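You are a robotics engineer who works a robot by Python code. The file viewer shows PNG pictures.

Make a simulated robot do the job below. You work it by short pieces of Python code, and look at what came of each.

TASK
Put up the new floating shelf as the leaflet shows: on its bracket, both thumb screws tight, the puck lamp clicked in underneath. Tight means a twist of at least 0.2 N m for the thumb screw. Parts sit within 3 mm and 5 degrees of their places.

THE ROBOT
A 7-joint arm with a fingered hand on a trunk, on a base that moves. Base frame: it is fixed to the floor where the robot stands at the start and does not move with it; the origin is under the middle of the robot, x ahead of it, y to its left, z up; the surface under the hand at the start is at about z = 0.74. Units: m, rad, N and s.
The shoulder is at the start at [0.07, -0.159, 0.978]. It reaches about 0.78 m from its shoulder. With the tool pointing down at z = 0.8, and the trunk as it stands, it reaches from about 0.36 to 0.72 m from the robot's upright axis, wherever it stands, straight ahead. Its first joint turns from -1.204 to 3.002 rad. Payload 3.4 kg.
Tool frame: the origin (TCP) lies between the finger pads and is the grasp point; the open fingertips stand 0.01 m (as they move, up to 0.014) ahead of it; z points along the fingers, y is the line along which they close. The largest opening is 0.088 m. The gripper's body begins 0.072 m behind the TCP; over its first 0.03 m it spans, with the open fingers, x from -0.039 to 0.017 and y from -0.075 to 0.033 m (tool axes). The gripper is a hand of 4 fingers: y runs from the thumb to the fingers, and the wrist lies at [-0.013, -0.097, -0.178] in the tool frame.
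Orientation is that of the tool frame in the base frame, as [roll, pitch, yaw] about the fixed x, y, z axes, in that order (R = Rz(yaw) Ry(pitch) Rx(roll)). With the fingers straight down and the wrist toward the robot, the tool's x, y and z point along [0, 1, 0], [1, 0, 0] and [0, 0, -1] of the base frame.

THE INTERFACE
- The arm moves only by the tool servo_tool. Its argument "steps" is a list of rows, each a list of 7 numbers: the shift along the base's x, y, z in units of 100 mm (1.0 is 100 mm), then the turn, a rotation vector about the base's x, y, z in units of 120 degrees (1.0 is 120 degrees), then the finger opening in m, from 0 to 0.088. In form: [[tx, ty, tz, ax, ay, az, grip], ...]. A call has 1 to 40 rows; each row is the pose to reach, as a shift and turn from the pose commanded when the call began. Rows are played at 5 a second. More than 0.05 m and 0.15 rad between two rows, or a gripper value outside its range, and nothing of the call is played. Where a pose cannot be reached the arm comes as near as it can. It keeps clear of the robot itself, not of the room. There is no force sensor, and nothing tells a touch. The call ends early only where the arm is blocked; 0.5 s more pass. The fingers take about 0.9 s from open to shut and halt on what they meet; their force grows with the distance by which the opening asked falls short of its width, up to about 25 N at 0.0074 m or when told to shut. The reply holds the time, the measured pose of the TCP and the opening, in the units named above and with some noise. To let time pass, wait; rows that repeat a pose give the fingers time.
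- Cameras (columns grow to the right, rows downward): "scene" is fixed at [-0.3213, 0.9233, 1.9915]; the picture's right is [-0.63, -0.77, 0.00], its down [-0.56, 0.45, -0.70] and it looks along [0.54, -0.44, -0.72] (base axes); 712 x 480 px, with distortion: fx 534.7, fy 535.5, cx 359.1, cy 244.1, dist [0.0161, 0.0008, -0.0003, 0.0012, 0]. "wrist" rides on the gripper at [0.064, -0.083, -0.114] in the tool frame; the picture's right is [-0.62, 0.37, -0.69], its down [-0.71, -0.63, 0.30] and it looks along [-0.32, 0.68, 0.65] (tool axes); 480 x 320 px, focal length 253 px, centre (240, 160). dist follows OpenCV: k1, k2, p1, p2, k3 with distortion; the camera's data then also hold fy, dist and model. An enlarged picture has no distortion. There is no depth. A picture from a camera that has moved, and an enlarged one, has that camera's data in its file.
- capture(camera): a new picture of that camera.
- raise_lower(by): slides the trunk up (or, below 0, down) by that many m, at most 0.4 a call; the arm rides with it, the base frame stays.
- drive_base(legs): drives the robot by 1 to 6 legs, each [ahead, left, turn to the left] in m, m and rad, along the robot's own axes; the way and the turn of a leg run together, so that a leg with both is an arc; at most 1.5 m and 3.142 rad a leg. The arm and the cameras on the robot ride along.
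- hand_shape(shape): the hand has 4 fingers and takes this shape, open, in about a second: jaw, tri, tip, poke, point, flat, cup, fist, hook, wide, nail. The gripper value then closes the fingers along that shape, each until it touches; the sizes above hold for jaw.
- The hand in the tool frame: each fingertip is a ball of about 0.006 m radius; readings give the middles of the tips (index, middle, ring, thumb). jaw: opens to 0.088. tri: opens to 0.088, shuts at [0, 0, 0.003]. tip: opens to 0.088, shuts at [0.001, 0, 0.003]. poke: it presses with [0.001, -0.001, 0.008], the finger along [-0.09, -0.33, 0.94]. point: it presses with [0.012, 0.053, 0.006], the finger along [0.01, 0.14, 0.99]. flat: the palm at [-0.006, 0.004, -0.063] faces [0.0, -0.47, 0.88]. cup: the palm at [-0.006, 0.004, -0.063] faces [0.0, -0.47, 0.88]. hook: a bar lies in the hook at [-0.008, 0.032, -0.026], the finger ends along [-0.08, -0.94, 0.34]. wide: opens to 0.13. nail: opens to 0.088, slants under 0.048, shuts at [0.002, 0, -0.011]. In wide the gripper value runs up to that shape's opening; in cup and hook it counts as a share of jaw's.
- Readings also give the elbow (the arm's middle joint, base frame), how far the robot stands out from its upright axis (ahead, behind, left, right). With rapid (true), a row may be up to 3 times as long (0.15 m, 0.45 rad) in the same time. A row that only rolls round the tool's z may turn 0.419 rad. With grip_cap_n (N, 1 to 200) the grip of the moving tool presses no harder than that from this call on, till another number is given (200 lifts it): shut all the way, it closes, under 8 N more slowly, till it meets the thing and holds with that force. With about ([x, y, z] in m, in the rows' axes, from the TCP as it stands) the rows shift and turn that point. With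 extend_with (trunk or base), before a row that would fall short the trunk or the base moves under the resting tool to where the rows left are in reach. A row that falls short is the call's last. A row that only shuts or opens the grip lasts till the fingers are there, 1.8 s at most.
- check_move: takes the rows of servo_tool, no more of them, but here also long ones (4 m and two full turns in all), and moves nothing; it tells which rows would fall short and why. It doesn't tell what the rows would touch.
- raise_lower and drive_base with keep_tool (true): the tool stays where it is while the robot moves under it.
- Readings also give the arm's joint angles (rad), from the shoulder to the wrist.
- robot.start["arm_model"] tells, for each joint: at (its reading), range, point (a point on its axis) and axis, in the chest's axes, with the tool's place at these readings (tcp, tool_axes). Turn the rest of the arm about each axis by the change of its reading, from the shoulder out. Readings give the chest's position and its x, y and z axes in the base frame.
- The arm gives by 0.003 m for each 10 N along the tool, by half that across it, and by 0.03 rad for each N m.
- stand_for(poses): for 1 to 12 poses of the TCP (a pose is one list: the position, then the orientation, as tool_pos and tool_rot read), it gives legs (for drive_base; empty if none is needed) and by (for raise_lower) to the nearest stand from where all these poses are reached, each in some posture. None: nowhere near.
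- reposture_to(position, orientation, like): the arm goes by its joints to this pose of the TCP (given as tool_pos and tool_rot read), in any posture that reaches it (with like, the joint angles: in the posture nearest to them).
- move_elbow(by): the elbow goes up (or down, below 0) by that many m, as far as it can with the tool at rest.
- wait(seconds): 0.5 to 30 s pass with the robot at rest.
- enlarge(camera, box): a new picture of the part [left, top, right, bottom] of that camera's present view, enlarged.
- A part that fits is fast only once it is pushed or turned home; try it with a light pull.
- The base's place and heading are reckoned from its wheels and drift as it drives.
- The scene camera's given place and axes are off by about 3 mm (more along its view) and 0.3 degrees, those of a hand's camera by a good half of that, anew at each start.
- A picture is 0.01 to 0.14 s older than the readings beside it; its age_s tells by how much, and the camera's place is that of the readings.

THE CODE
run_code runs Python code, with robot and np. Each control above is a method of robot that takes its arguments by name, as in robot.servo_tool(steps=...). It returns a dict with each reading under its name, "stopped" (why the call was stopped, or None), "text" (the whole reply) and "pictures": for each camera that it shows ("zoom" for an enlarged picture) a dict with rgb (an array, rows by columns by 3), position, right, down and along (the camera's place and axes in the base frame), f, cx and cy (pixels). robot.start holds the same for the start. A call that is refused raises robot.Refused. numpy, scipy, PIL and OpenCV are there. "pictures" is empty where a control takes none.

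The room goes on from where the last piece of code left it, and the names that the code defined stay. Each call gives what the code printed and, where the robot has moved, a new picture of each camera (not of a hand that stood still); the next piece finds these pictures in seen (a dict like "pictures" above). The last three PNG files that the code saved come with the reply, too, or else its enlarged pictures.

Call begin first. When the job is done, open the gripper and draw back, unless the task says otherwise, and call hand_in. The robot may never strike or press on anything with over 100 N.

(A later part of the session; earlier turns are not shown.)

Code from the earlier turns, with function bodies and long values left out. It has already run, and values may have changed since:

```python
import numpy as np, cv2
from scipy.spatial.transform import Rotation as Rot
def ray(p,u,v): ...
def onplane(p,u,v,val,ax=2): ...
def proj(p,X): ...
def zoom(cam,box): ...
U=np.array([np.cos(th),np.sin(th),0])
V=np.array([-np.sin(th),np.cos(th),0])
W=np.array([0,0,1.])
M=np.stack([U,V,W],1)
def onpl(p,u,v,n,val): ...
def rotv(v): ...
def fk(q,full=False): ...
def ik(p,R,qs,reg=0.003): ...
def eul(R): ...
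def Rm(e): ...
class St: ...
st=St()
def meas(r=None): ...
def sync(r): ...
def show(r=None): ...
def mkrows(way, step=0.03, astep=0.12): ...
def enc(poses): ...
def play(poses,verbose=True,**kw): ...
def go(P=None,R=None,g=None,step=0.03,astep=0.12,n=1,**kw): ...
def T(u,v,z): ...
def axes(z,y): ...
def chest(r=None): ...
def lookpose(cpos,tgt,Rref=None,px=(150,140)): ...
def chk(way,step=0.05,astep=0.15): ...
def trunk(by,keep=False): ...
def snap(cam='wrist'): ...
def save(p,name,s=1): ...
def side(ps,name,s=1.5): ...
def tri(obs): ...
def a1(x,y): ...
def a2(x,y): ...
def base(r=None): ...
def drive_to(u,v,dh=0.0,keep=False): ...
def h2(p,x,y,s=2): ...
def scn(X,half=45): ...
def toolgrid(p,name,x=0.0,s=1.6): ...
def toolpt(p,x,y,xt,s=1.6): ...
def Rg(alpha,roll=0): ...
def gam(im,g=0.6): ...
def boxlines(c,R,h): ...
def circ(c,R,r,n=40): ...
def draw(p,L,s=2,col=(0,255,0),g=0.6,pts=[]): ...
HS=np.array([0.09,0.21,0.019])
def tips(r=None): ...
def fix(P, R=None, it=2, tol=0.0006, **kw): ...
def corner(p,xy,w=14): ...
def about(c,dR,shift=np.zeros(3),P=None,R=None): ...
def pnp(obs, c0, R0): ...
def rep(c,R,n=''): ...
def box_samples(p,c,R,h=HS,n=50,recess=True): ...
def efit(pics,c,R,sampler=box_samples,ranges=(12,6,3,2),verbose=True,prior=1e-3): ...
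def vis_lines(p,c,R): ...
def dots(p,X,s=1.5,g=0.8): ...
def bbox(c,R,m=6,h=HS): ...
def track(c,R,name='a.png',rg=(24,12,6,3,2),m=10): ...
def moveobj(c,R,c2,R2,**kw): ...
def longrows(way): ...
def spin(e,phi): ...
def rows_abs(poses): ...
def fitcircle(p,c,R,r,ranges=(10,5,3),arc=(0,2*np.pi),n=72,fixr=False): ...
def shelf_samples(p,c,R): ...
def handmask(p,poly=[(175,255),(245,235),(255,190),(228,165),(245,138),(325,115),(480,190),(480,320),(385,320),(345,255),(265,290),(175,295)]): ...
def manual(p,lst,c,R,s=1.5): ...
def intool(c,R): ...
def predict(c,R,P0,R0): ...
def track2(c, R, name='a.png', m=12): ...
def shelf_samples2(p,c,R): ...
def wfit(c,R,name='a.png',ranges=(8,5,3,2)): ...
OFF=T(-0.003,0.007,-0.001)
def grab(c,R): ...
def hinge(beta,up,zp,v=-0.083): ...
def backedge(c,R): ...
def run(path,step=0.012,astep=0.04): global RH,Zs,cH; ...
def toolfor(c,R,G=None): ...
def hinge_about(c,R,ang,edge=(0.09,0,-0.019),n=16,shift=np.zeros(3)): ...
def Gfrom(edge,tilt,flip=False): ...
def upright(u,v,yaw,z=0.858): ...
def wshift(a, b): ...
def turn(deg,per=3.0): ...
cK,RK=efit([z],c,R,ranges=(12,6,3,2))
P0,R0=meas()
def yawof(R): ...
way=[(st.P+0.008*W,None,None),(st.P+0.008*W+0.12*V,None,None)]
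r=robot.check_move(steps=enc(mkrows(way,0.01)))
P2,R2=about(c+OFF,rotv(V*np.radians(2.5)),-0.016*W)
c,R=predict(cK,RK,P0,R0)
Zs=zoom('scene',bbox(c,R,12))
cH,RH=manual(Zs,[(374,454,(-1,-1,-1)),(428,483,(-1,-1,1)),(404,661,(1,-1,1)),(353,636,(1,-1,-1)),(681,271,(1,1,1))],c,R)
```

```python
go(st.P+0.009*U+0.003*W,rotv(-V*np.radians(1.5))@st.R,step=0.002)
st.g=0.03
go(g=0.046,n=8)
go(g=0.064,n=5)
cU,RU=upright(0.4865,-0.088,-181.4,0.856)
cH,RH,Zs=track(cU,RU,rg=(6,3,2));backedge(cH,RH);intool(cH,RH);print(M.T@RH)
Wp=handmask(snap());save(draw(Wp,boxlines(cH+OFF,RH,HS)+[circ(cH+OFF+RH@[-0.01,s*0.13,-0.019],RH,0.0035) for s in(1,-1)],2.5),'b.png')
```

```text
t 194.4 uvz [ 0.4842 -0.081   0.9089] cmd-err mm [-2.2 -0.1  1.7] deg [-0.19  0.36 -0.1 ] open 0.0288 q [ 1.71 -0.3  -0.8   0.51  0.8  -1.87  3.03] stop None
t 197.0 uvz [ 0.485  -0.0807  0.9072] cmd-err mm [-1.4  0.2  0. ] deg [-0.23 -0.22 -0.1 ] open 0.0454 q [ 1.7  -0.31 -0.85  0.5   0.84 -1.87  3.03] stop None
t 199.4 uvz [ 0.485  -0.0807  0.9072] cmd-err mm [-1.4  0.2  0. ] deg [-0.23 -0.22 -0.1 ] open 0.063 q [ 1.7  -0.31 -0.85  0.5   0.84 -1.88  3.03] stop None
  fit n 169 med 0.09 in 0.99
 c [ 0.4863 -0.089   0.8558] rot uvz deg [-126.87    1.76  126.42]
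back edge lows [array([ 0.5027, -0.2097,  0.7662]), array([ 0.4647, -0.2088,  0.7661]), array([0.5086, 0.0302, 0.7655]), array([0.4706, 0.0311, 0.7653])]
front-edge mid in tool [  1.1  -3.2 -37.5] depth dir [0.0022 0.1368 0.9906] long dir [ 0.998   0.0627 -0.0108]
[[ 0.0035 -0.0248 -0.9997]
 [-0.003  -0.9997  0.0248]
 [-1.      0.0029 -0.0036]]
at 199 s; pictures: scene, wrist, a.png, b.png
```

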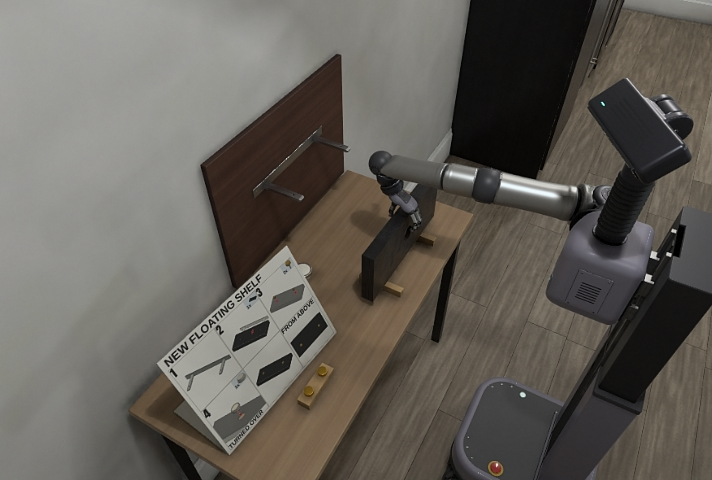

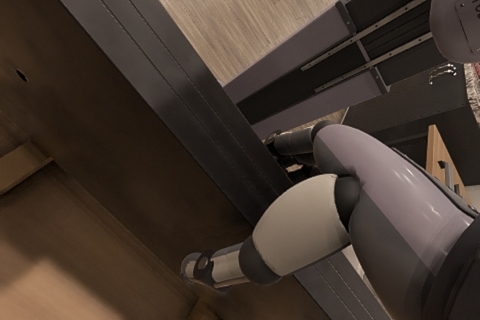

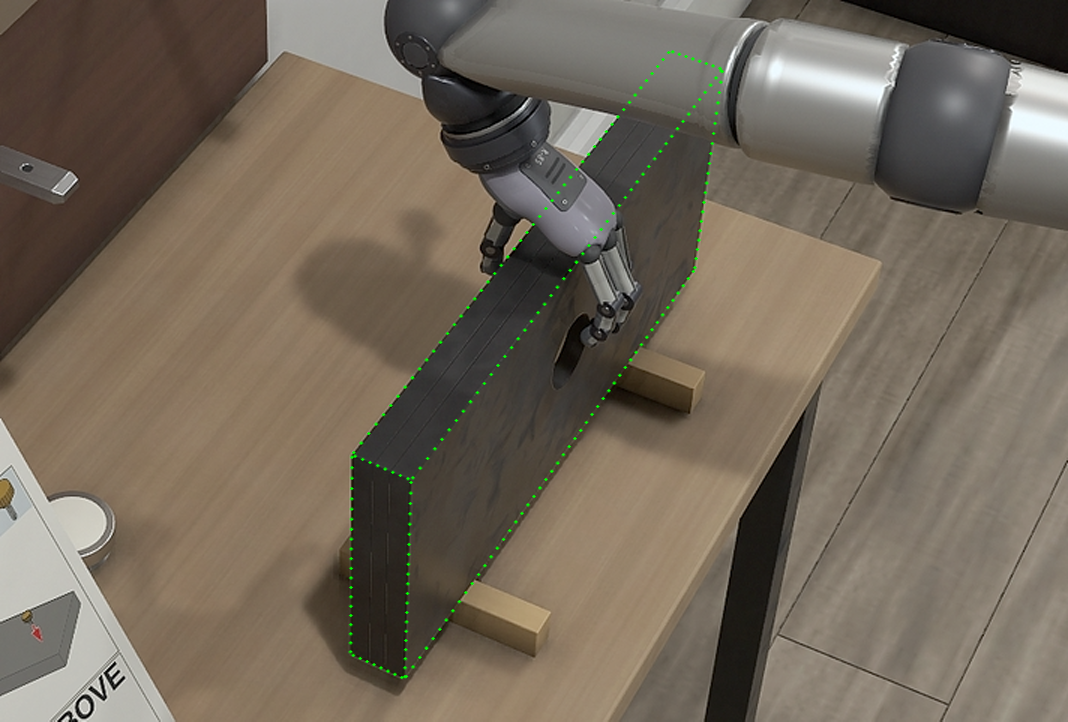

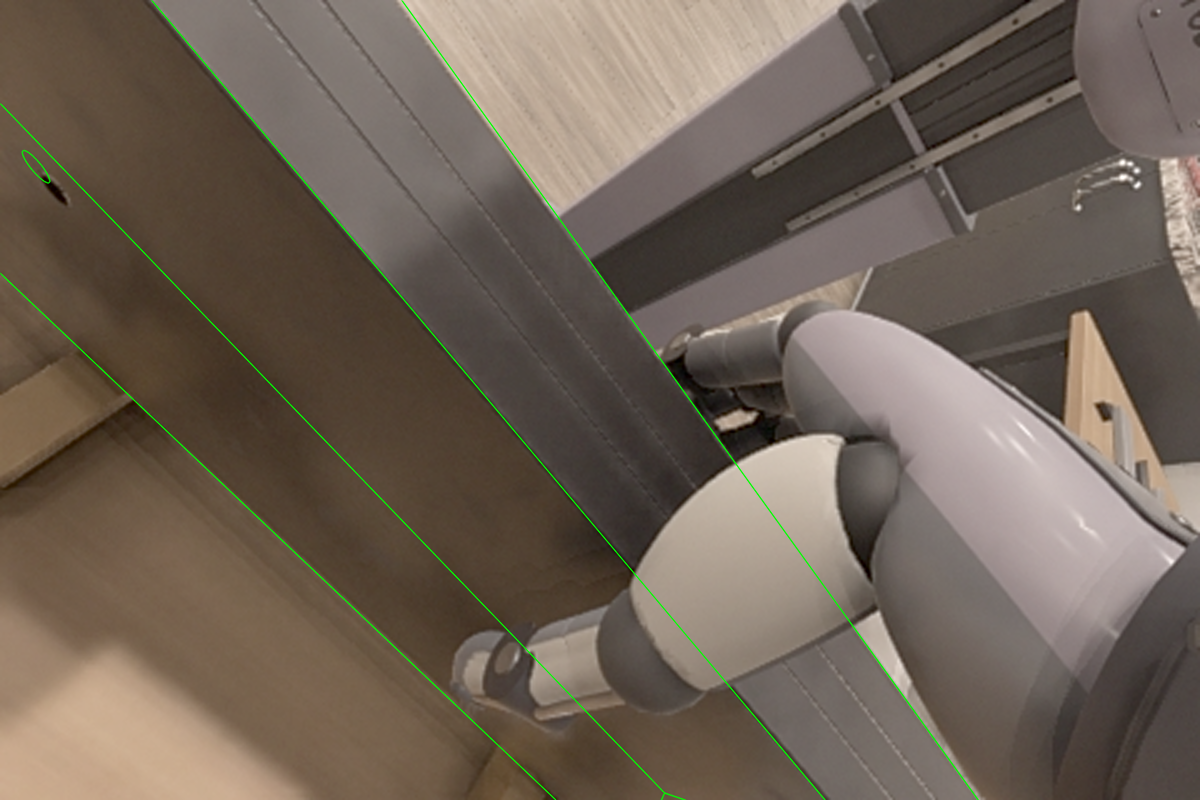

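```python
OFF=T(-0.003,0.013,-0.001)
GH=Gfrom([-0.0155,-0.003,-0.0378],11,flip=True)
P,R=toolfor(cH,RH);print((P-st.P)@M,np.degrees(Rot.from_matrix(R@st.R.T).as_rotvec()@M))
go(P,R,step=0.003,astep=0.02)
fix(P,R,it=1)
go(g=0.036,n=8);go(g=0.0,n=3);go(n=2)
print(st.r['fingertips'])
cH,RH,Zs=track(cH,RH,rg=(5,3,2));backedge(cH,RH);intool(cH,RH)
Wp=handmask(snap());save(draw(Wp,boxlines(cH+OFF,RH,HS)+[circ(cH+OFF+RH@[-0.01,s*0.13,-0.019],RH,0.0035) for s in(1,-1)],2.5),'b.png')
```

```text
[ 0.0006 -0.0106 -0.    ] [-0.3219 -3.36   -3.7426]
t 201.3 uvz [ 0.4866 -0.092   0.9085] cmd-err mm [-0.4 -0.5  1.3] deg [ 0.17 -0.06  0.38] open 0.063 q [ 1.69 -0.39 -1.03  0.67  1.02 -1.8   2.97] stop None
t 202.1 uvz [ 0.4862 -0.0915  0.9055] cmd-err mm [-1.2 -0.6 -0.3] deg [ 0.22 -0.06  0.07] open 0.063 q [ 1.69 -0.39 -1.02  0.67  1.02 -1.8   2.98] stop None
t 204.7 uvz [ 0.4862 -0.0907  0.9058] cmd-err mm [-1.2  0.2 -0. ] deg [ 0.22 -0.06  0.19] open 0.036 q [ 1.69 -0.39 -1.02  0.66  1.02 -1.8   2.97] stop None
t 205.7 uvz [ 0.486  -0.0907  0.9055] cmd-err mm [-1.4  0.3 -0.3] deg [0.34 0.16 0.13] open 0.0322 q [ 1.69 -0.39 -1.02  0.66  1.02 -1.8   2.98] stop None
t 206.2 uvz [ 0.486  -0.0907  0.9055] cmd-err mm [-1.4  0.3 -0.3] deg [0.34 0.16 0.13] open 0.0321 q [ 1.69 -0.39 -1.02  0.66  1.02 -1.8   2.98] stop None
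[[0.0053, 0.0248, 0.0034], [-0.0096, 0.0246, 0.0031], [-0.0232, 0.0252, -0.0002], [-0.0007, -0.021, 0.0025]]
  fit n 176 med 0.14 in 0.97
 c [ 0.486  -0.0882  0.8569] rot uvz deg [-126.87    1.78  126.46]
back edge lows [array([ 0.5023, -0.2089,  0.7674]), array([ 0.4644, -0.208 ,  0.7672]), array([0.5083, 0.031 , 0.7666]), array([0.4703, 0.032 , 0.7664])]
front-edge mid in tool [-15.7  -4.  -40.4] depth dir [0.0033 0.1872 0.9823] long dir [ 1.     -0.0051 -0.0024]
at 206 s; pictures: scene, wrist, a.png, b.png
```

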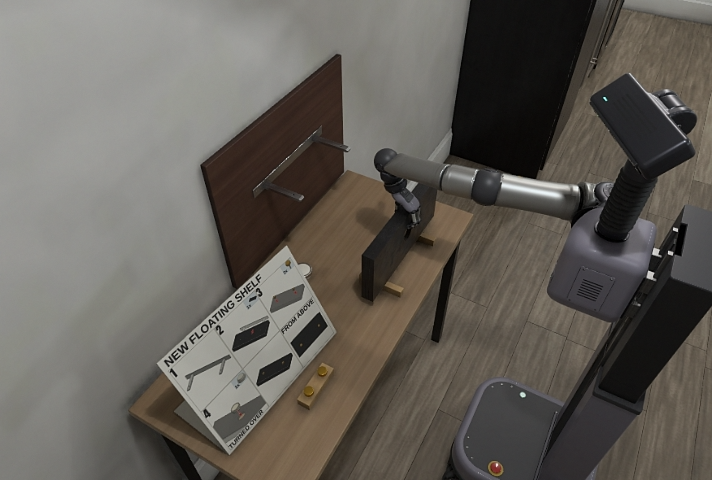

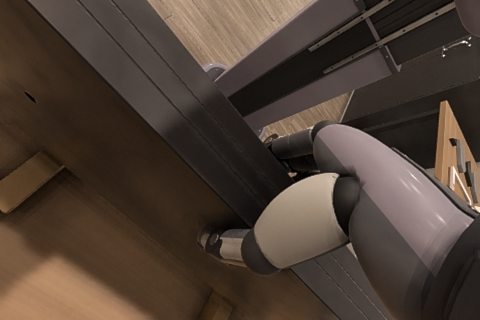

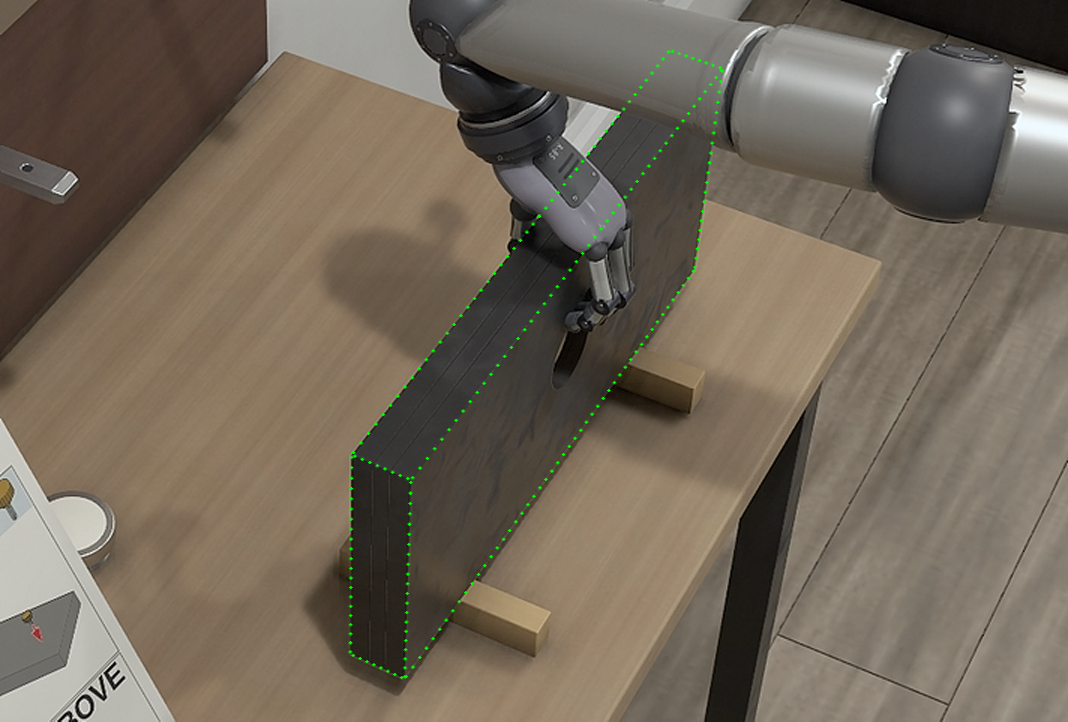

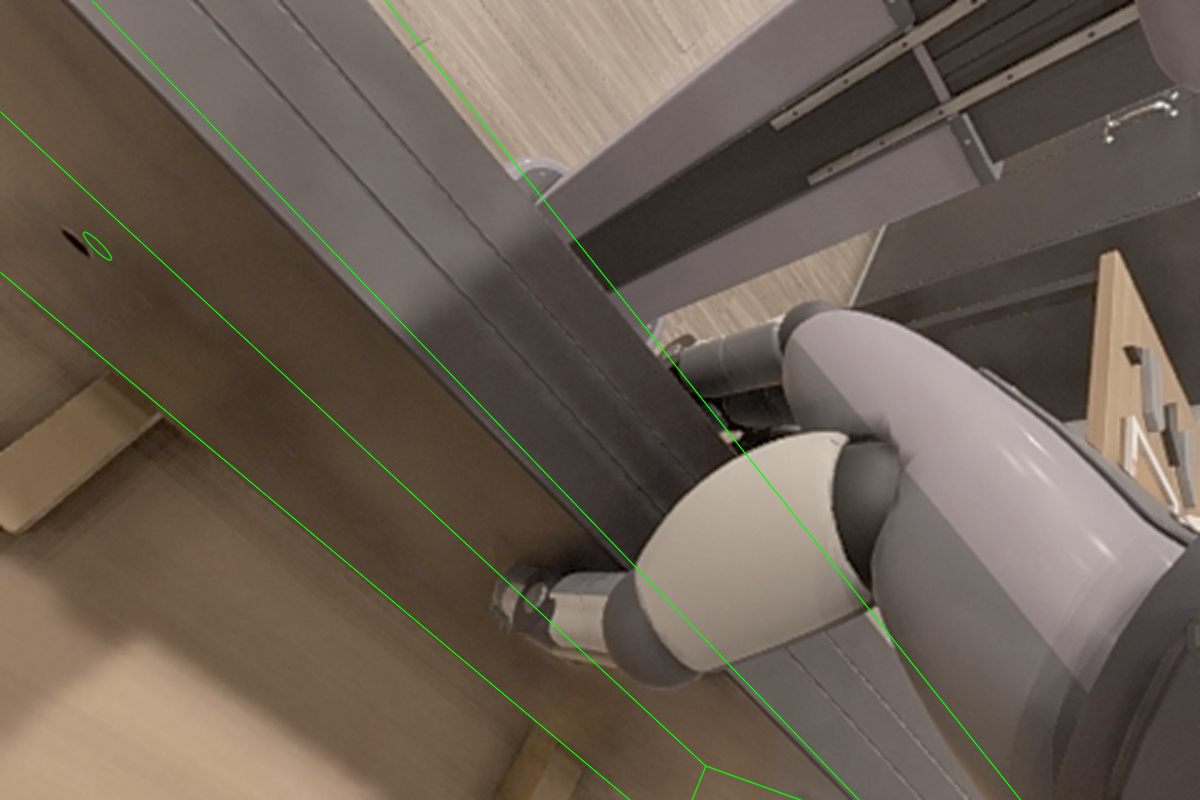

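```python
poses=hinge_about(cH,RH,-72,edge=(0.09,0,0.019),n=24)
r=robot.check_move(steps=enc(poses));print(r['text'])
for P,R,g in poses[3::4]:print(P@M,(P+R@[-0.013,-0.097,-0.178])@M)
print(st.r['elbow'],np.array(st.r['elbow'])@M)
```

```text
would fall short: row 2, 3, 4, 5, 6, 7, 8, 9, 10, 11, 12, 13, 14, 15, 16, 17, 18, 19, 20, 21, 22, 23, 24 (row 2: the arm would meet the robot's body; short by 0.004 m and 0.035 rad; another posture of the arm reaches the last pose; with extend_with the robot looks for a place from which the rows are in reach)
fingertips at the last pose, as now bent (base frame): [[0.348, 0.041, 0.806], [0.343, 0.054, 0.806], [0.336, 0.066, 0.807], [0.35, 0.047, 0.852]]
[ 0.4578 -0.0902  0.9076] [ 0.4775 -0.077   1.1094]
[ 0.4285 -0.0895  0.9033] [ 0.4058 -0.0752  1.1046]
[ 0.4007 -0.0888  0.8929] [ 0.3367 -0.0735  1.0851]
[ 0.3757 -0.0882  0.877 ] [ 0.2731 -0.0719  1.0515]
[ 0.3545 -0.0877  0.8562] [ 0.2179 -0.0706  1.0055]
[ 0.3381 -0.0873  0.8315] [ 0.1735 -0.0695  0.9491]
[0.2587, 0.0513, 1.1468] [ 0.2591 -0.0493  1.1468]
at 206 s; pictures: scene, wrist
```

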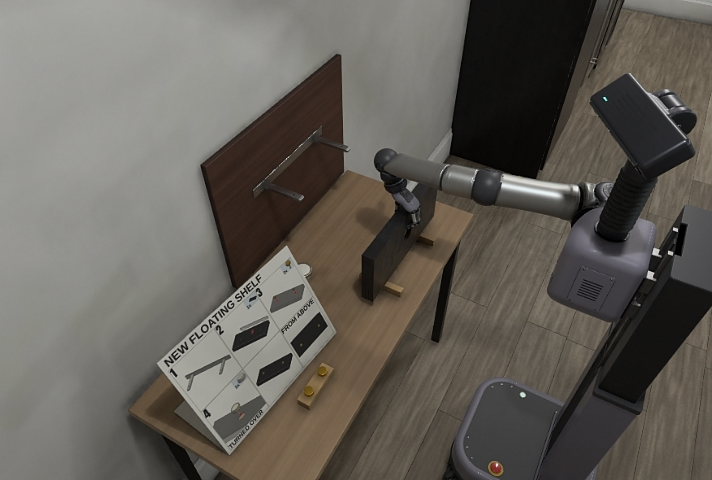

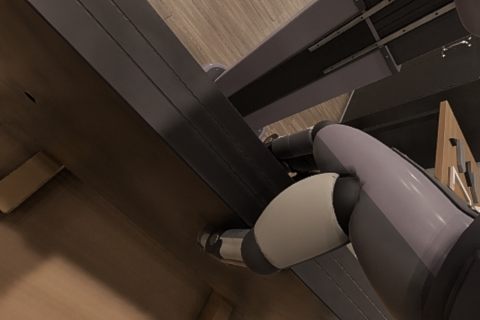

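```python
Pg,Rgr=st.P.copy(),st.R.copy();Pgm,Rgm=meas()
st.g=0.03
go(g=0.05,n=6);go(g=0.08,n=4)
print(st.r['trunk travel left (down, up)'])
r=robot.check_move(steps=enc(mkrows([(st.P+0.10*W,None,None)],0.02)));print(r['text'].split('\n')[0])
```

```text
t 207.7 uvz [ 0.4875 -0.0924  0.905 ] cmd-err mm [ 0.  -1.5 -0.8] deg [ 0.16 -0.18  0.07] open 0.0486 q [ 1.69 -0.39 -1.02  0.66  1.02 -1.8   2.98] stop None
t 209.5 uvz [ 0.4874 -0.0923  0.9051] cmd-err mm [-0.  -1.4 -0.7] deg [ 0.16 -0.18  0.07] open 0.0792 q [ 1.69 -0.39 -1.02  0.66  1.02 -1.8   2.98] stop None
[-0.755, 0.085]
every row is in reach
at 210 s; pictures: scene, wrist
```

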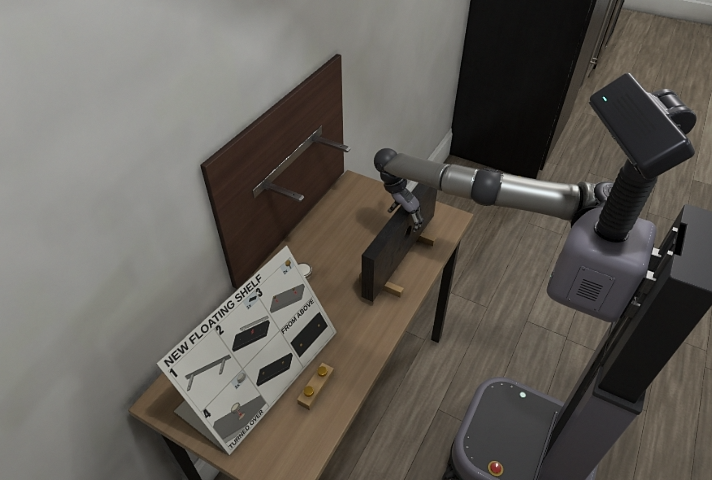

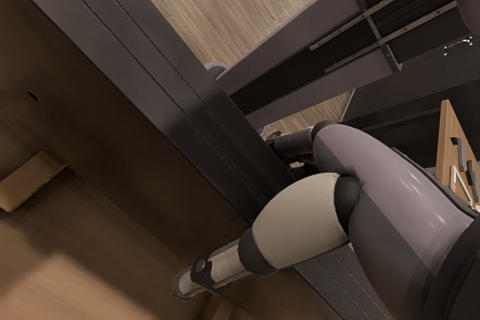

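```python
trunk(0.08)
go(st.P+0.09*W,step=0.02)
def ikw(P,R,qs,dz=0,reg=0.003):
    c,Rc=chest();return ik(Rc.T@(P-c-dz*W),Rc.T@R,np.array(qs,float),reg)
for qs in ([2.1,0.3,0.6,0.7,-0.6,-1.7,-2.8],[1.9,0.4,1.0,0.7,-1.0,-1.6,-2.6],[2.0,0.3,0.8,0.7,2.3,1.6,0.4]):
    for P,dz in ((Pg,-0.08),(Pg,0),(st.P,0)):
        q,e=ikw(P,Rgr,qs,dz);print(q.round(2),round(e,4))
```

```text
t 211.2 uvz [ 0.4867 -0.0914  0.9857] cmd-err mm [0. 0. 0.] deg [0. 0. 0.] open 0.0792 q [ 1.7  -0.39 -1.01  0.67  1.01 -1.8   2.98] stop None
t 212.7 uvz [ 0.4875 -0.0936  1.0769] cmd-err mm [ 0.8 -2.3  1.2] deg [-0.06 -0.11  0.06] open 0.0792 q [ 1.87 -0.35 -0.9   0.64  0.89 -1.93  3.  ] stop None
[ 1.76  0.1   0.64  0.63 -0.55 -1.7  -2.83] 0.0001
[ 1.53  0.03  0.63  0.39 -0.57 -1.65 -2.91] 0.0003
[ 1.92  0.1   0.66  0.62 -0.53 -1.86 -2.82] 0.0001
[ 1.67  0.18  1.03  0.63 -0.92 -1.78 -2.74] 0.0001
[ 1.47  0.08  1.02  0.39 -0.95 -1.71 -2.85] 0.0003
[ 1.82  0.18  1.06  0.62 -0.88 -1.94 -2.73] 0.0001
[1.72 0.15 0.84 0.63 2.4  1.73 0.36] 0.0001
[1.5  0.06 0.83 0.39 2.37 1.68 0.26] 0.0003
[1.87 0.15 0.87 0.62 2.43 1.89 0.37] 0.0001
at 213 s; pictures: scene, wrist
```

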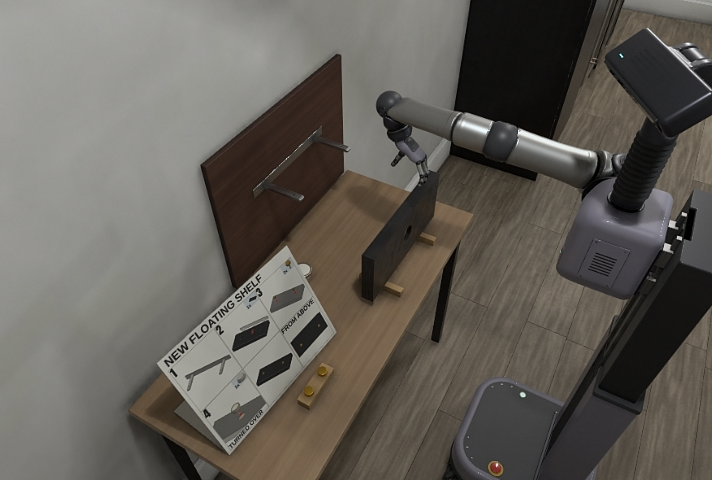

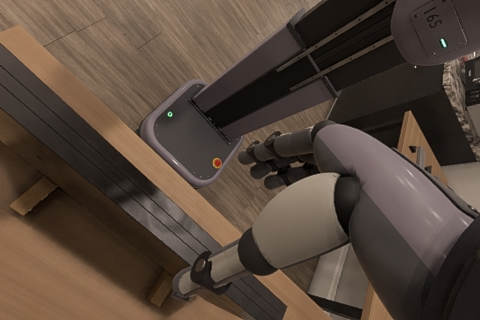

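```python
def repose(P,R,like=None):
    kw=dict(position=[float(x) for x in P],orientation=[float(x) for x in eul(R)])
    if like is not None: kw['like']=[float(x) for x in like]
    r=robot.reposture_to(**kw);st.r=r
    if r['stopped']: sync(r)
    else: st.P,st.R=np.array(P,float),R
    show();return r
repose(Pgm+0.17*W,Rgm,[1.87,0.14,0.85,0.62,-0.7,-1.9,-2.78])
cH,RH,Zs=track(cH,RH,rg=(5,3,2));backedge(cH,RH)
go(st.P-0.06*W,step=0.02)
Pk,Rk=st.P.copy(),st.R.copy()
trunk(-0.06);
Wp=handmask(snap());save(draw(Wp,boxlines(cH+OFF,RH,HS)+[circ(cH+OFF+RH@[-0.01,s*0.13,-0.019],RH,0.0035) for s in(1,-1)],2.5),'b.png')
```

```text
t 218.7 uvz [ 0.4868 -0.0919  1.0751] cmd-err mm [ 0.8 -1.2 -0.4] deg [0.   0.11 0.06] open 0.0792 q [ 1.9   0.14  0.79  0.63 -0.64 -1.89 -2.78] stop None
  fit n 200 med 0.06 in 0.99
 c [ 0.4863 -0.0889  0.8559] rot uvz deg [-126.86    1.75  126.42]
back edge lows [array([ 0.5026, -0.2096,  0.7663]), array([ 0.4646, -0.2086,  0.7661]), array([0.5086, 0.0303, 0.7656]), array([0.4706, 0.0313, 0.7655])]
t 219.8 uvz [ 0.4854 -0.0903  1.0153] cmd-err mm [-0.6  0.4 -0.2] deg [0.01 0.23 0.06] open 0.0792 q [ 1.82  0.15  0.77  0.69 -0.64 -1.76 -2.78] stop None
t 221.0 uvz [ 0.4844 -0.0899  0.9554] cmd-err mm [0. 0. 0.] deg [0. 0. 0.] open 0.0792 q [ 1.8   0.17  0.82  0.7  -0.7  -1.76 -2.76] stop None
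at 221 s; pictures: scene, wrist, a.png, b.png
```

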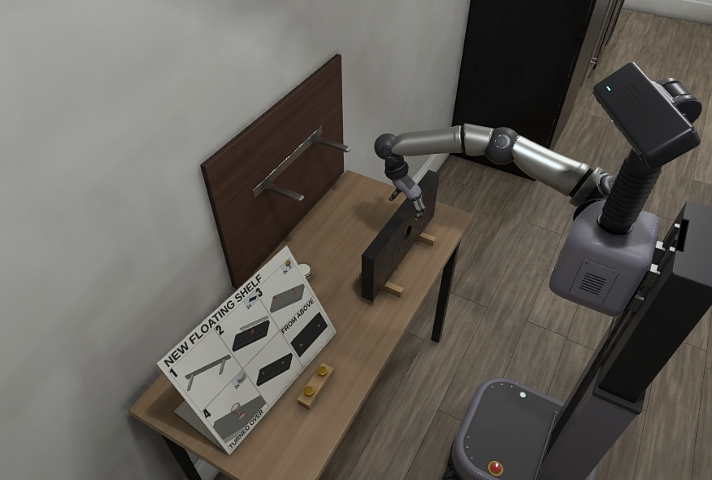

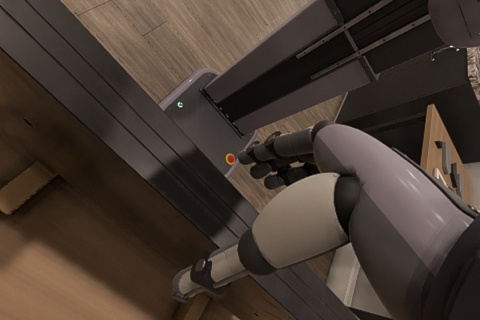

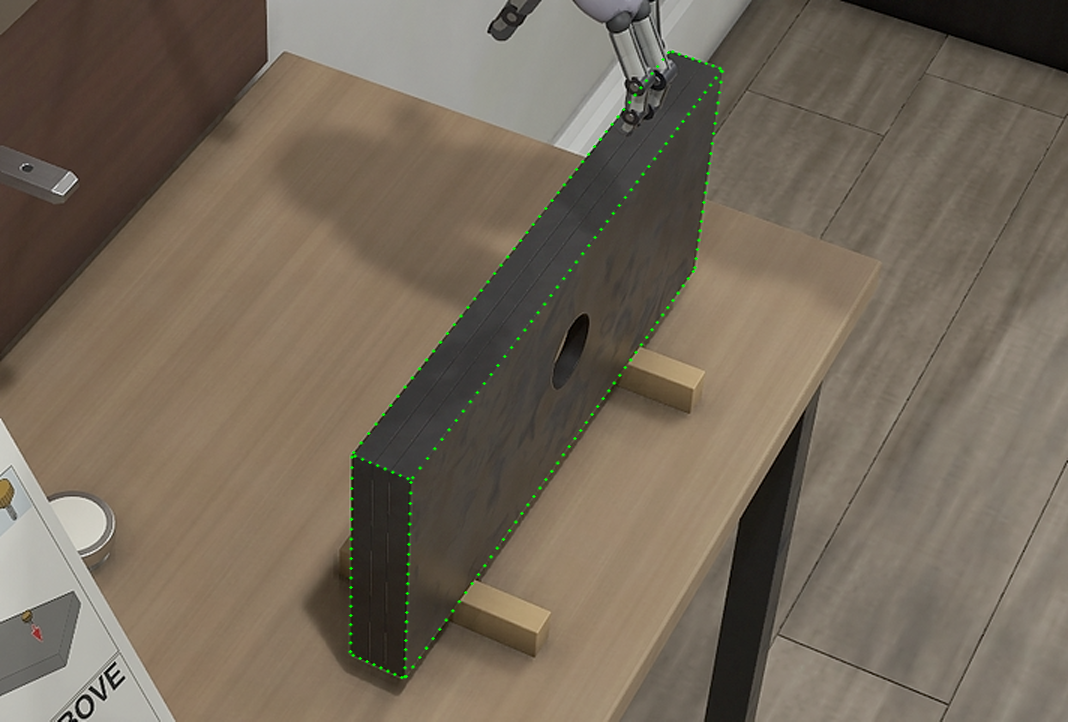

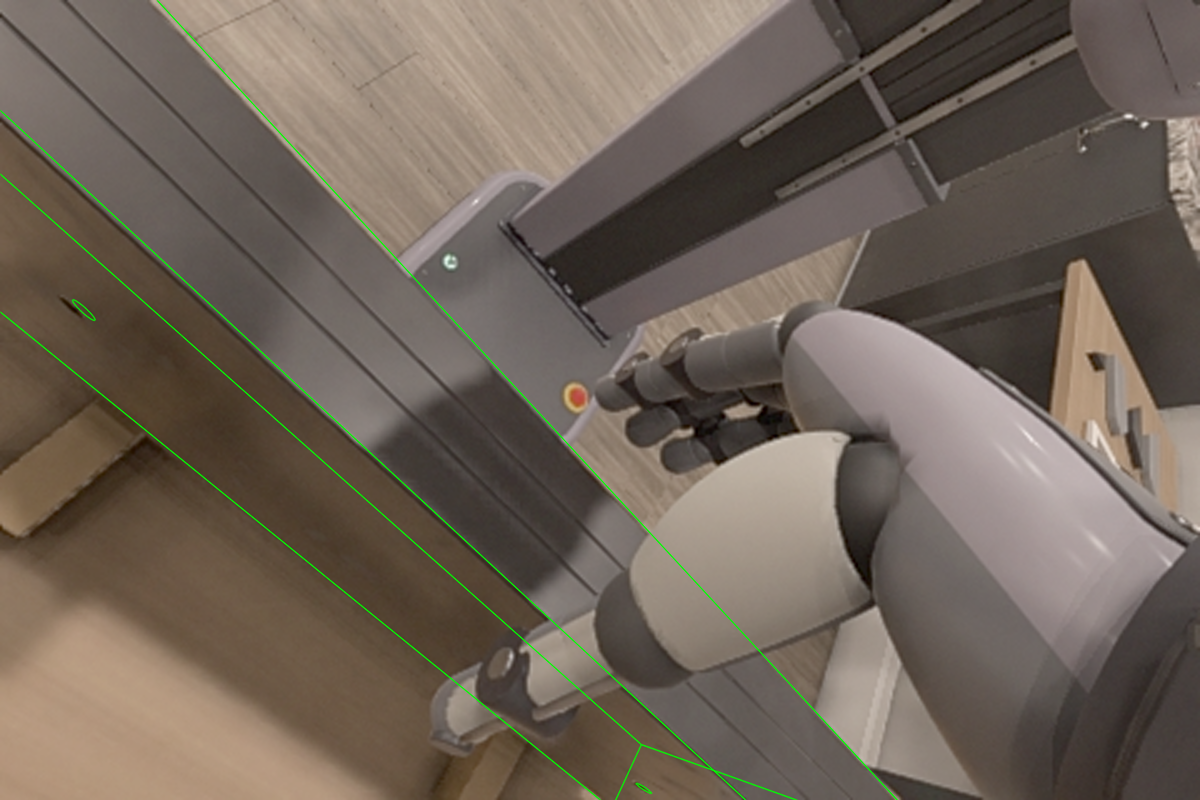

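```python
go(Pgm+T(0.001,-0.0015,0),Rgm,g=0.066,step=0.008)
fix(Pgm+T(0.001,-0.0015,0),Rgm,it=1)
go(g=0.036,n=8);go(g=0.0,n=3);go(n=2)
print(st.r['fingertips'])
cH,RH,Zs=track(cH,RH,rg=(5,3,2));backedge(cH,RH);intool(cH,RH)
Wp2=handmask(snap());save(draw(Wp2,boxlines(cH+OFF,RH,HS)+[circ(cH+OFF+RH@[-0.01,s*0.13,-0.019],RH,0.0035) for s in(1,-1)],2.5),'b.png')
poses=hinge_about(cH,RH,-72,edge=(0.09,0,0.019),n=24)
r=robot.check_move(steps=enc(poses));print(r['text'])
```

```text
t 223.0 uvz [ 0.4871 -0.0908  0.9055] cmd-err mm [0.  1.4 0. ] deg [0.01 0.23 0.06] open 0.0666 q [ 1.69  0.13  0.8   0.6  -0.7  -1.71 -2.81] stop None
t 223.8 uvz [ 0.4869 -0.0923  0.9058] cmd-err mm [-0.1  1.3  0.3] deg [ 0.23 -0.01  0.06] open 0.0677 q [ 1.7   0.15  0.8   0.64 -0.7  -1.69 -2.8 ] stop None
t 226.2 uvz [ 0.4859 -0.0931  0.9048] cmd-err mm [-1.1  0.5 -0.7] deg [0.23 0.11 0.17] open 0.0359 q [ 1.7   0.15  0.8   0.64 -0.7  -1.69 -2.8 ] stop None
t 227.2 uvz [ 0.4857 -0.093   0.9049] cmd-err mm [-1.3  0.5 -0.6] deg [0.35 0.28 0.4 ] open 0.0318 q [ 1.7   0.15  0.8   0.64 -0.7  -1.69 -2.8 ] stop None
t 227.7 uvz [ 0.4856 -0.093   0.9049] cmd-err mm [-1.4  0.6 -0.6] deg [0.35 0.28 0.4 ] open 0.0318 q [ 1.7   0.15  0.8   0.64 -0.7  -1.69 -2.8 ] stop None
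[[0.0048, 0.0251, 0.0028], [-0.01, 0.0248, 0.0032], [-0.0236, 0.0258, 0.0001], [-0.0006, -0.0196, 0.0024]]
  fit n 195 med 0.06 in 0.98
 c [ 0.4863 -0.0888  0.856 ] rot uvz deg [-126.87    1.79  126.46]
back edge lows [array([ 0.5026, -0.2096,  0.7665]), array([ 0.4646, -0.2086,  0.7663]), array([0.5085, 0.0304, 0.7656]), array([0.4706, 0.0313, 0.7655])]
front-edge mid in tool [-17.7  -4.6 -39.8] depth dir [0.0095 0.1862 0.9825] long dir [ 1.     -0.0003 -0.0096]
would fall short: row 23, 24 (row 23: joint 5 at its end (1 is at the shoulder); short by 0.004 m and 0.035 rad; another posture of the arm reaches the last pose; with extend_with the robot looks for a place from which the rows are in reach)
fingertips at the last pose, as now bent (base frame): [[0.348, 0.039, 0.805], [0.343, 0.053, 0.805], [0.336, 0.064, 0.805], [0.351, 0.045, 0.849]]
at 228 s; pictures: scene, wrist, a.png, b.png
```

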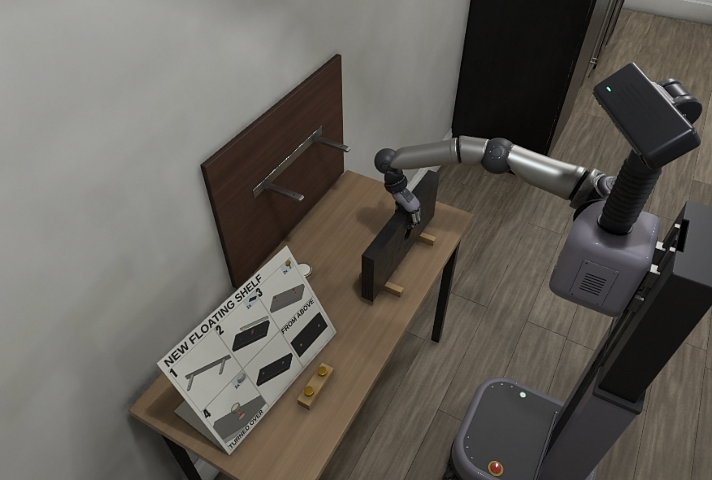

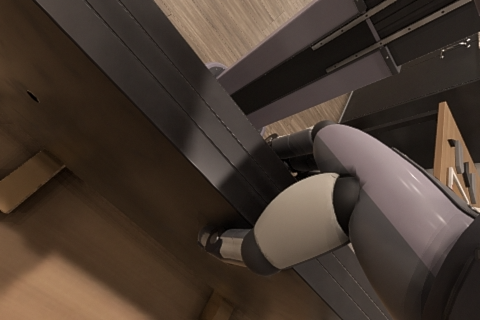

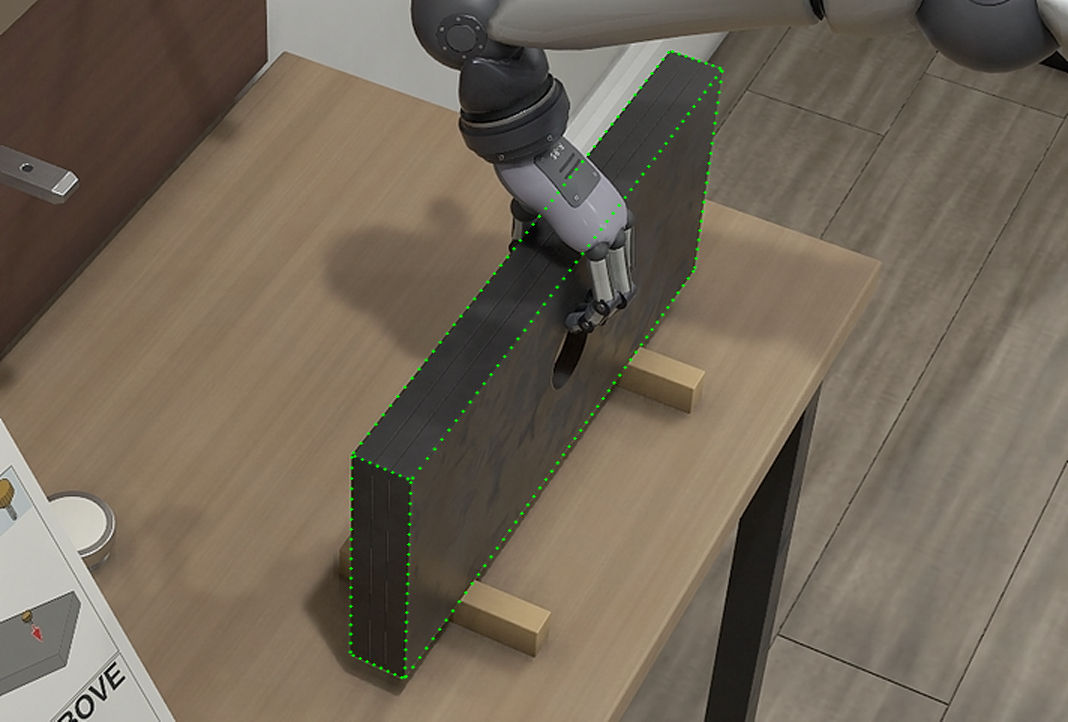

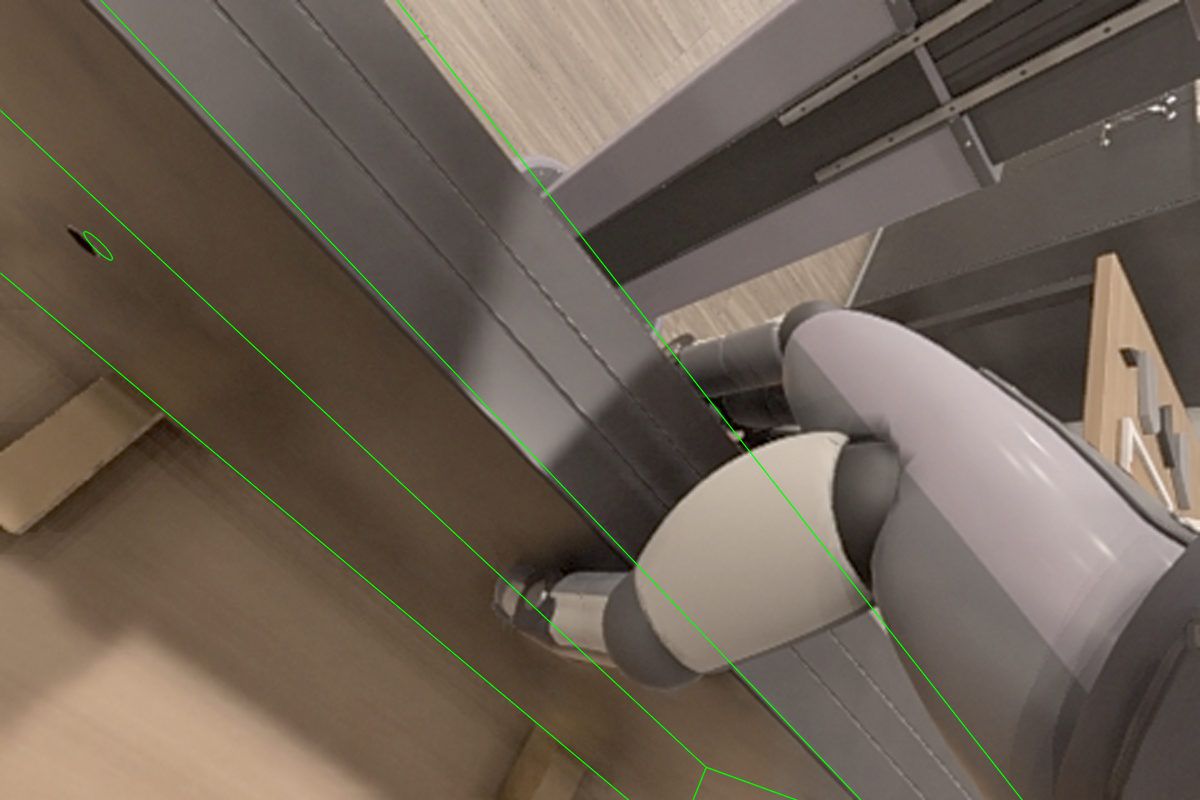

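```python
P0,R0=meas()
play(hinge_about(cH,RH,-42,edge=(0.09,0,0.019),n=20))
trunk(-0.13,keep=True)
cH,RH,Zs=track2(*predict(cH,RH,P0,R0));backedge(cH,RH);print(st.r['fingertips'])
beta=np.degrees(np.arcsin(-RH[2,0]));print(beta)
poses=hinge_about(cH,RH,17-beta,edge=(0.09,0,0.019),n=16)
r=robot.check_move(steps=enc(poses));print(r['text'])
```

```text
t 232.2 uvz [ 0.3878 -0.0912  0.8802] cmd-err mm [ 0.7 -0.1 -4.5] deg [0.14 0.11 0.21] open 0.0312 q [ 2.28  0.35  0.4   2.12 -1.74 -0.52 -1.5 ] stop None
t 234.6 uvz [ 0.3877 -0.0909  0.8807] cmd-err mm [0. 0. 0.] deg [0. 0. 0.] open 0.0306 q [ 2.61  0.52  0.53  2.16 -1.22 -0.79 -1.98] stop None
score 0.23
 c [ 0.4223 -0.0876  0.844 ] rot uvz deg [-164.92    1.89   71.13]
front-edge mid in tool [-17.1  -3.8 -41.1] depth dir [-0.0006  0.1683  0.9857] long dir [ 1.     -0.0065  0.0017]
back edge lows [array([ 0.4952, -0.2094,  0.7919]), array([ 0.4676, -0.2088,  0.7658]), array([0.5005, 0.0306, 0.7914]), array([0.4729, 0.0311, 0.7653])]
[[0.004, 0.0263, 0.0036], [-0.0088, 0.026, 0.0048], [-0.0237, 0.0267, 0.0003], [-0.0006, -0.0196, 0.0024]]
46.658266381327024
would fall short: row 11, 12, 13, 14, 15, 16 (row 11: joint 4 at its end (1 is at the shoulder); short by 0.003 m and 0.017 rad; the last pose is in reach with the trunk moved by 0.1 m; with extend_with the robot looks for a place from which the rows are in reach)
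fingertips at the last pose, as now bent (base frame): [[0.351, 0.041, 0.803], [0.347, 0.053, 0.803], [0.338, 0.065, 0.804], [0.354, 0.046, 0.849]]
at 235 s; pictures: scene, wrist, a.png
```

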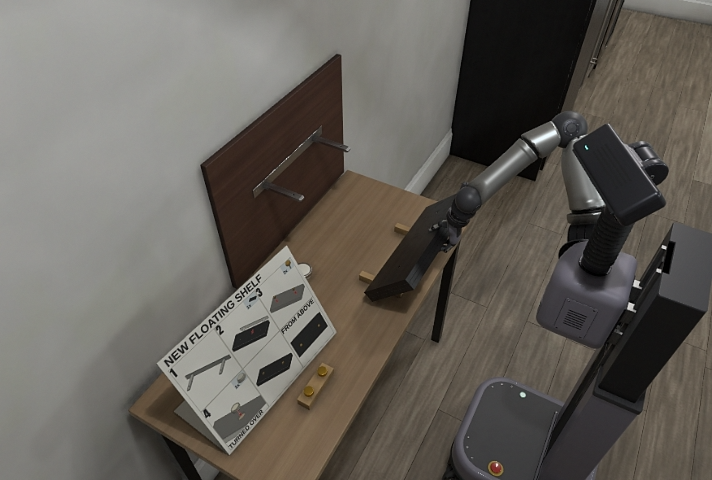

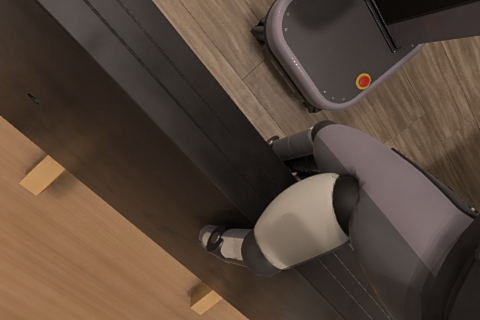

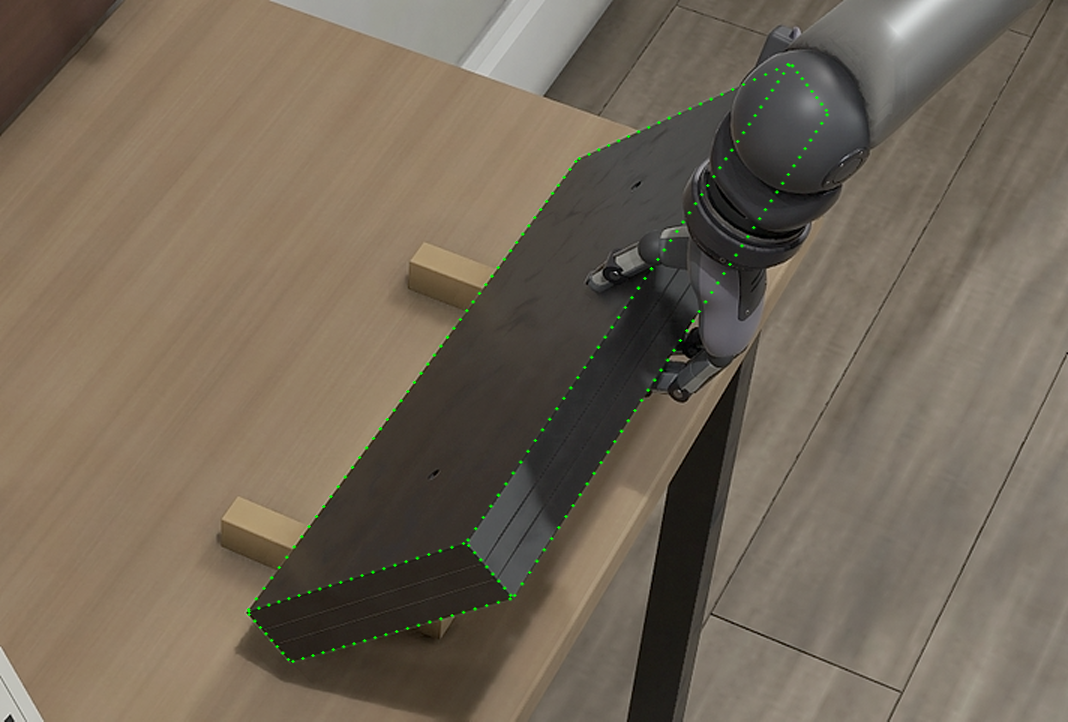

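```python
P0,R0=meas()
b=base();drive_to(b[0][0]-0.08,b[0][1],dh=b[1],keep=True)
cH,RH,Zs=track2(*predict(cH,RH,P0,R0));backedge(cH,RH)
beta=np.degrees(np.arcsin(-RH[2,0]));print(beta)
poses=hinge_about(cH,RH,12-beta,edge=(0.09,0,0.019),n=18)
r=robot.check_move(steps=enc(poses));print(r['text'])
if 'every row' in r['text']:
    P0,R0=meas();play(poses)
    cH,RH,Zs=track2(*predict(cH,RH,P0,R0));backedge(cH,RH);print(st.r['fingertips'])
```

```text
t 236.8 uvz [ 0.3863 -0.0906  0.8822] cmd-err mm [0. 0. 0.] deg [0. 0. 0.] open 0.0309 q [ 2.41  0.46  0.6   1.81 -1.12 -0.85 -2.19] stop None
base (array([-0.1601,  0.0291]), np.float64(-0.0009724354387524725))
score 0.229
 c [ 0.4207 -0.0867  0.8445] rot uvz deg [-164.96    2.27   70.71]
front-edge mid in tool [-18.   -2.3 -40.8] depth dir [0.0053 0.162  0.9868] long dir [ 1.     -0.0023 -0.005 ]
back edge lows [array([ 0.4932, -0.2088,  0.7927]), array([ 0.4657, -0.2081,  0.7665]), array([0.4997, 0.0311, 0.7922]), array([0.4722, 0.0318, 0.766 ])]
46.40314341656341
every row is in reach
fingertips at the last pose, as now bent (base frame): [[0.347, 0.04, 0.791], [0.342, 0.052, 0.791], [0.334, 0.064, 0.791], [0.346, 0.044, 0.837]]
t 241.0 uvz [ 0.3344 -0.0869  0.8147] cmd-err mm [ 0.3  2.3 -2.3] deg [-0.28  0.2  -0.01] open 0.0309 q [ 2.22  0.43  0.45  2.33 -2.71 -1.03 -0.74] stop None
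score 0.248
 c [ 0.3861 -0.0851  0.8026] rot uvz deg [-179.07    3.08   17.34]
front-edge mid in tool [-16.9  -2.2 -40.2] depth dir [0.0105 0.1424 0.9898] long dir [ 0.9999  0.0023 -0.011 ]
back edge lows [array([ 0.4739, -0.2082,  0.8043]), array([ 0.4666, -0.208 ,  0.767 ]), array([0.4821, 0.0317, 0.8037]), array([0.4748, 0.0318, 0.7664])]
[[0.004, 0.0263, 0.0036], [-0.0098, 0.0267, 0.0034], [-0.0237, 0.0267, 0.0003], [0.0005, -0.0192, 0.0022]]
at 241 s; pictures: scene, wrist, a.png
```

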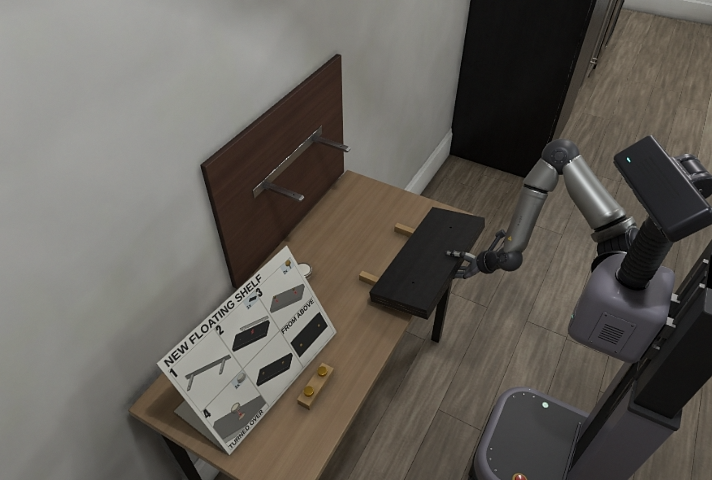

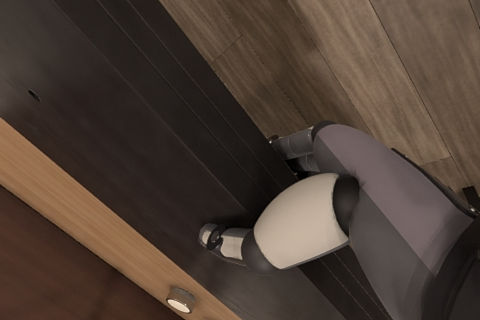

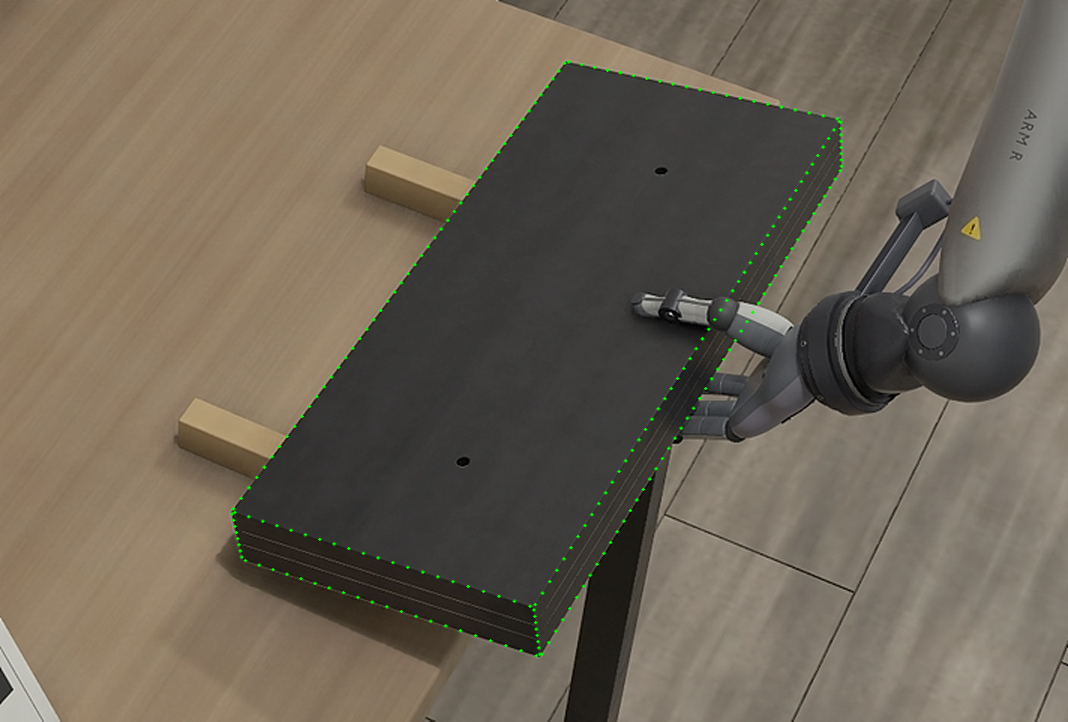

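```python
P0,R0=meas()
go(st.P+0.028*W,step=0.003)
cH,RH,Zs=track2(*predict(cH,RH,P0,R0));backedge(cH,RH);print(st.r['fingertips'])
```

```text
t 243.4 uvz [ 0.3345 -0.0901  0.8395] cmd-err mm [ 0.4 -0.9 -5.5] deg [-0.26  1.18 -0.13] open 0.0323 q [ 2.34  0.44  0.45  2.37 -2.62 -0.96 -0.79] stop None
score 0.247
 c [ 0.3852 -0.0893  0.8193] rot uvz deg [177.1   -7.12 -27.18]
front-edge mid in tool [-20.   -3.2 -38.7] depth dir [0.0551 0.2345 0.9705] long dir [ 0.9985 -0.0163 -0.0527]
back edge lows [array([ 0.4673, -0.2162,  0.8134]), array([ 0.4559, -0.2161,  0.7771]), array([0.4857, 0.0231, 0.8077]), array([0.4743, 0.0231, 0.7714])]
[[0.0044, 0.0269, 0.0039], [-0.0089, 0.0281, 0.0031], [-0.023, 0.0277, 0.0005], [0.0005, -0.0192, 0.0022]]
at 243 s; pictures: scene, wrist, a.png
```

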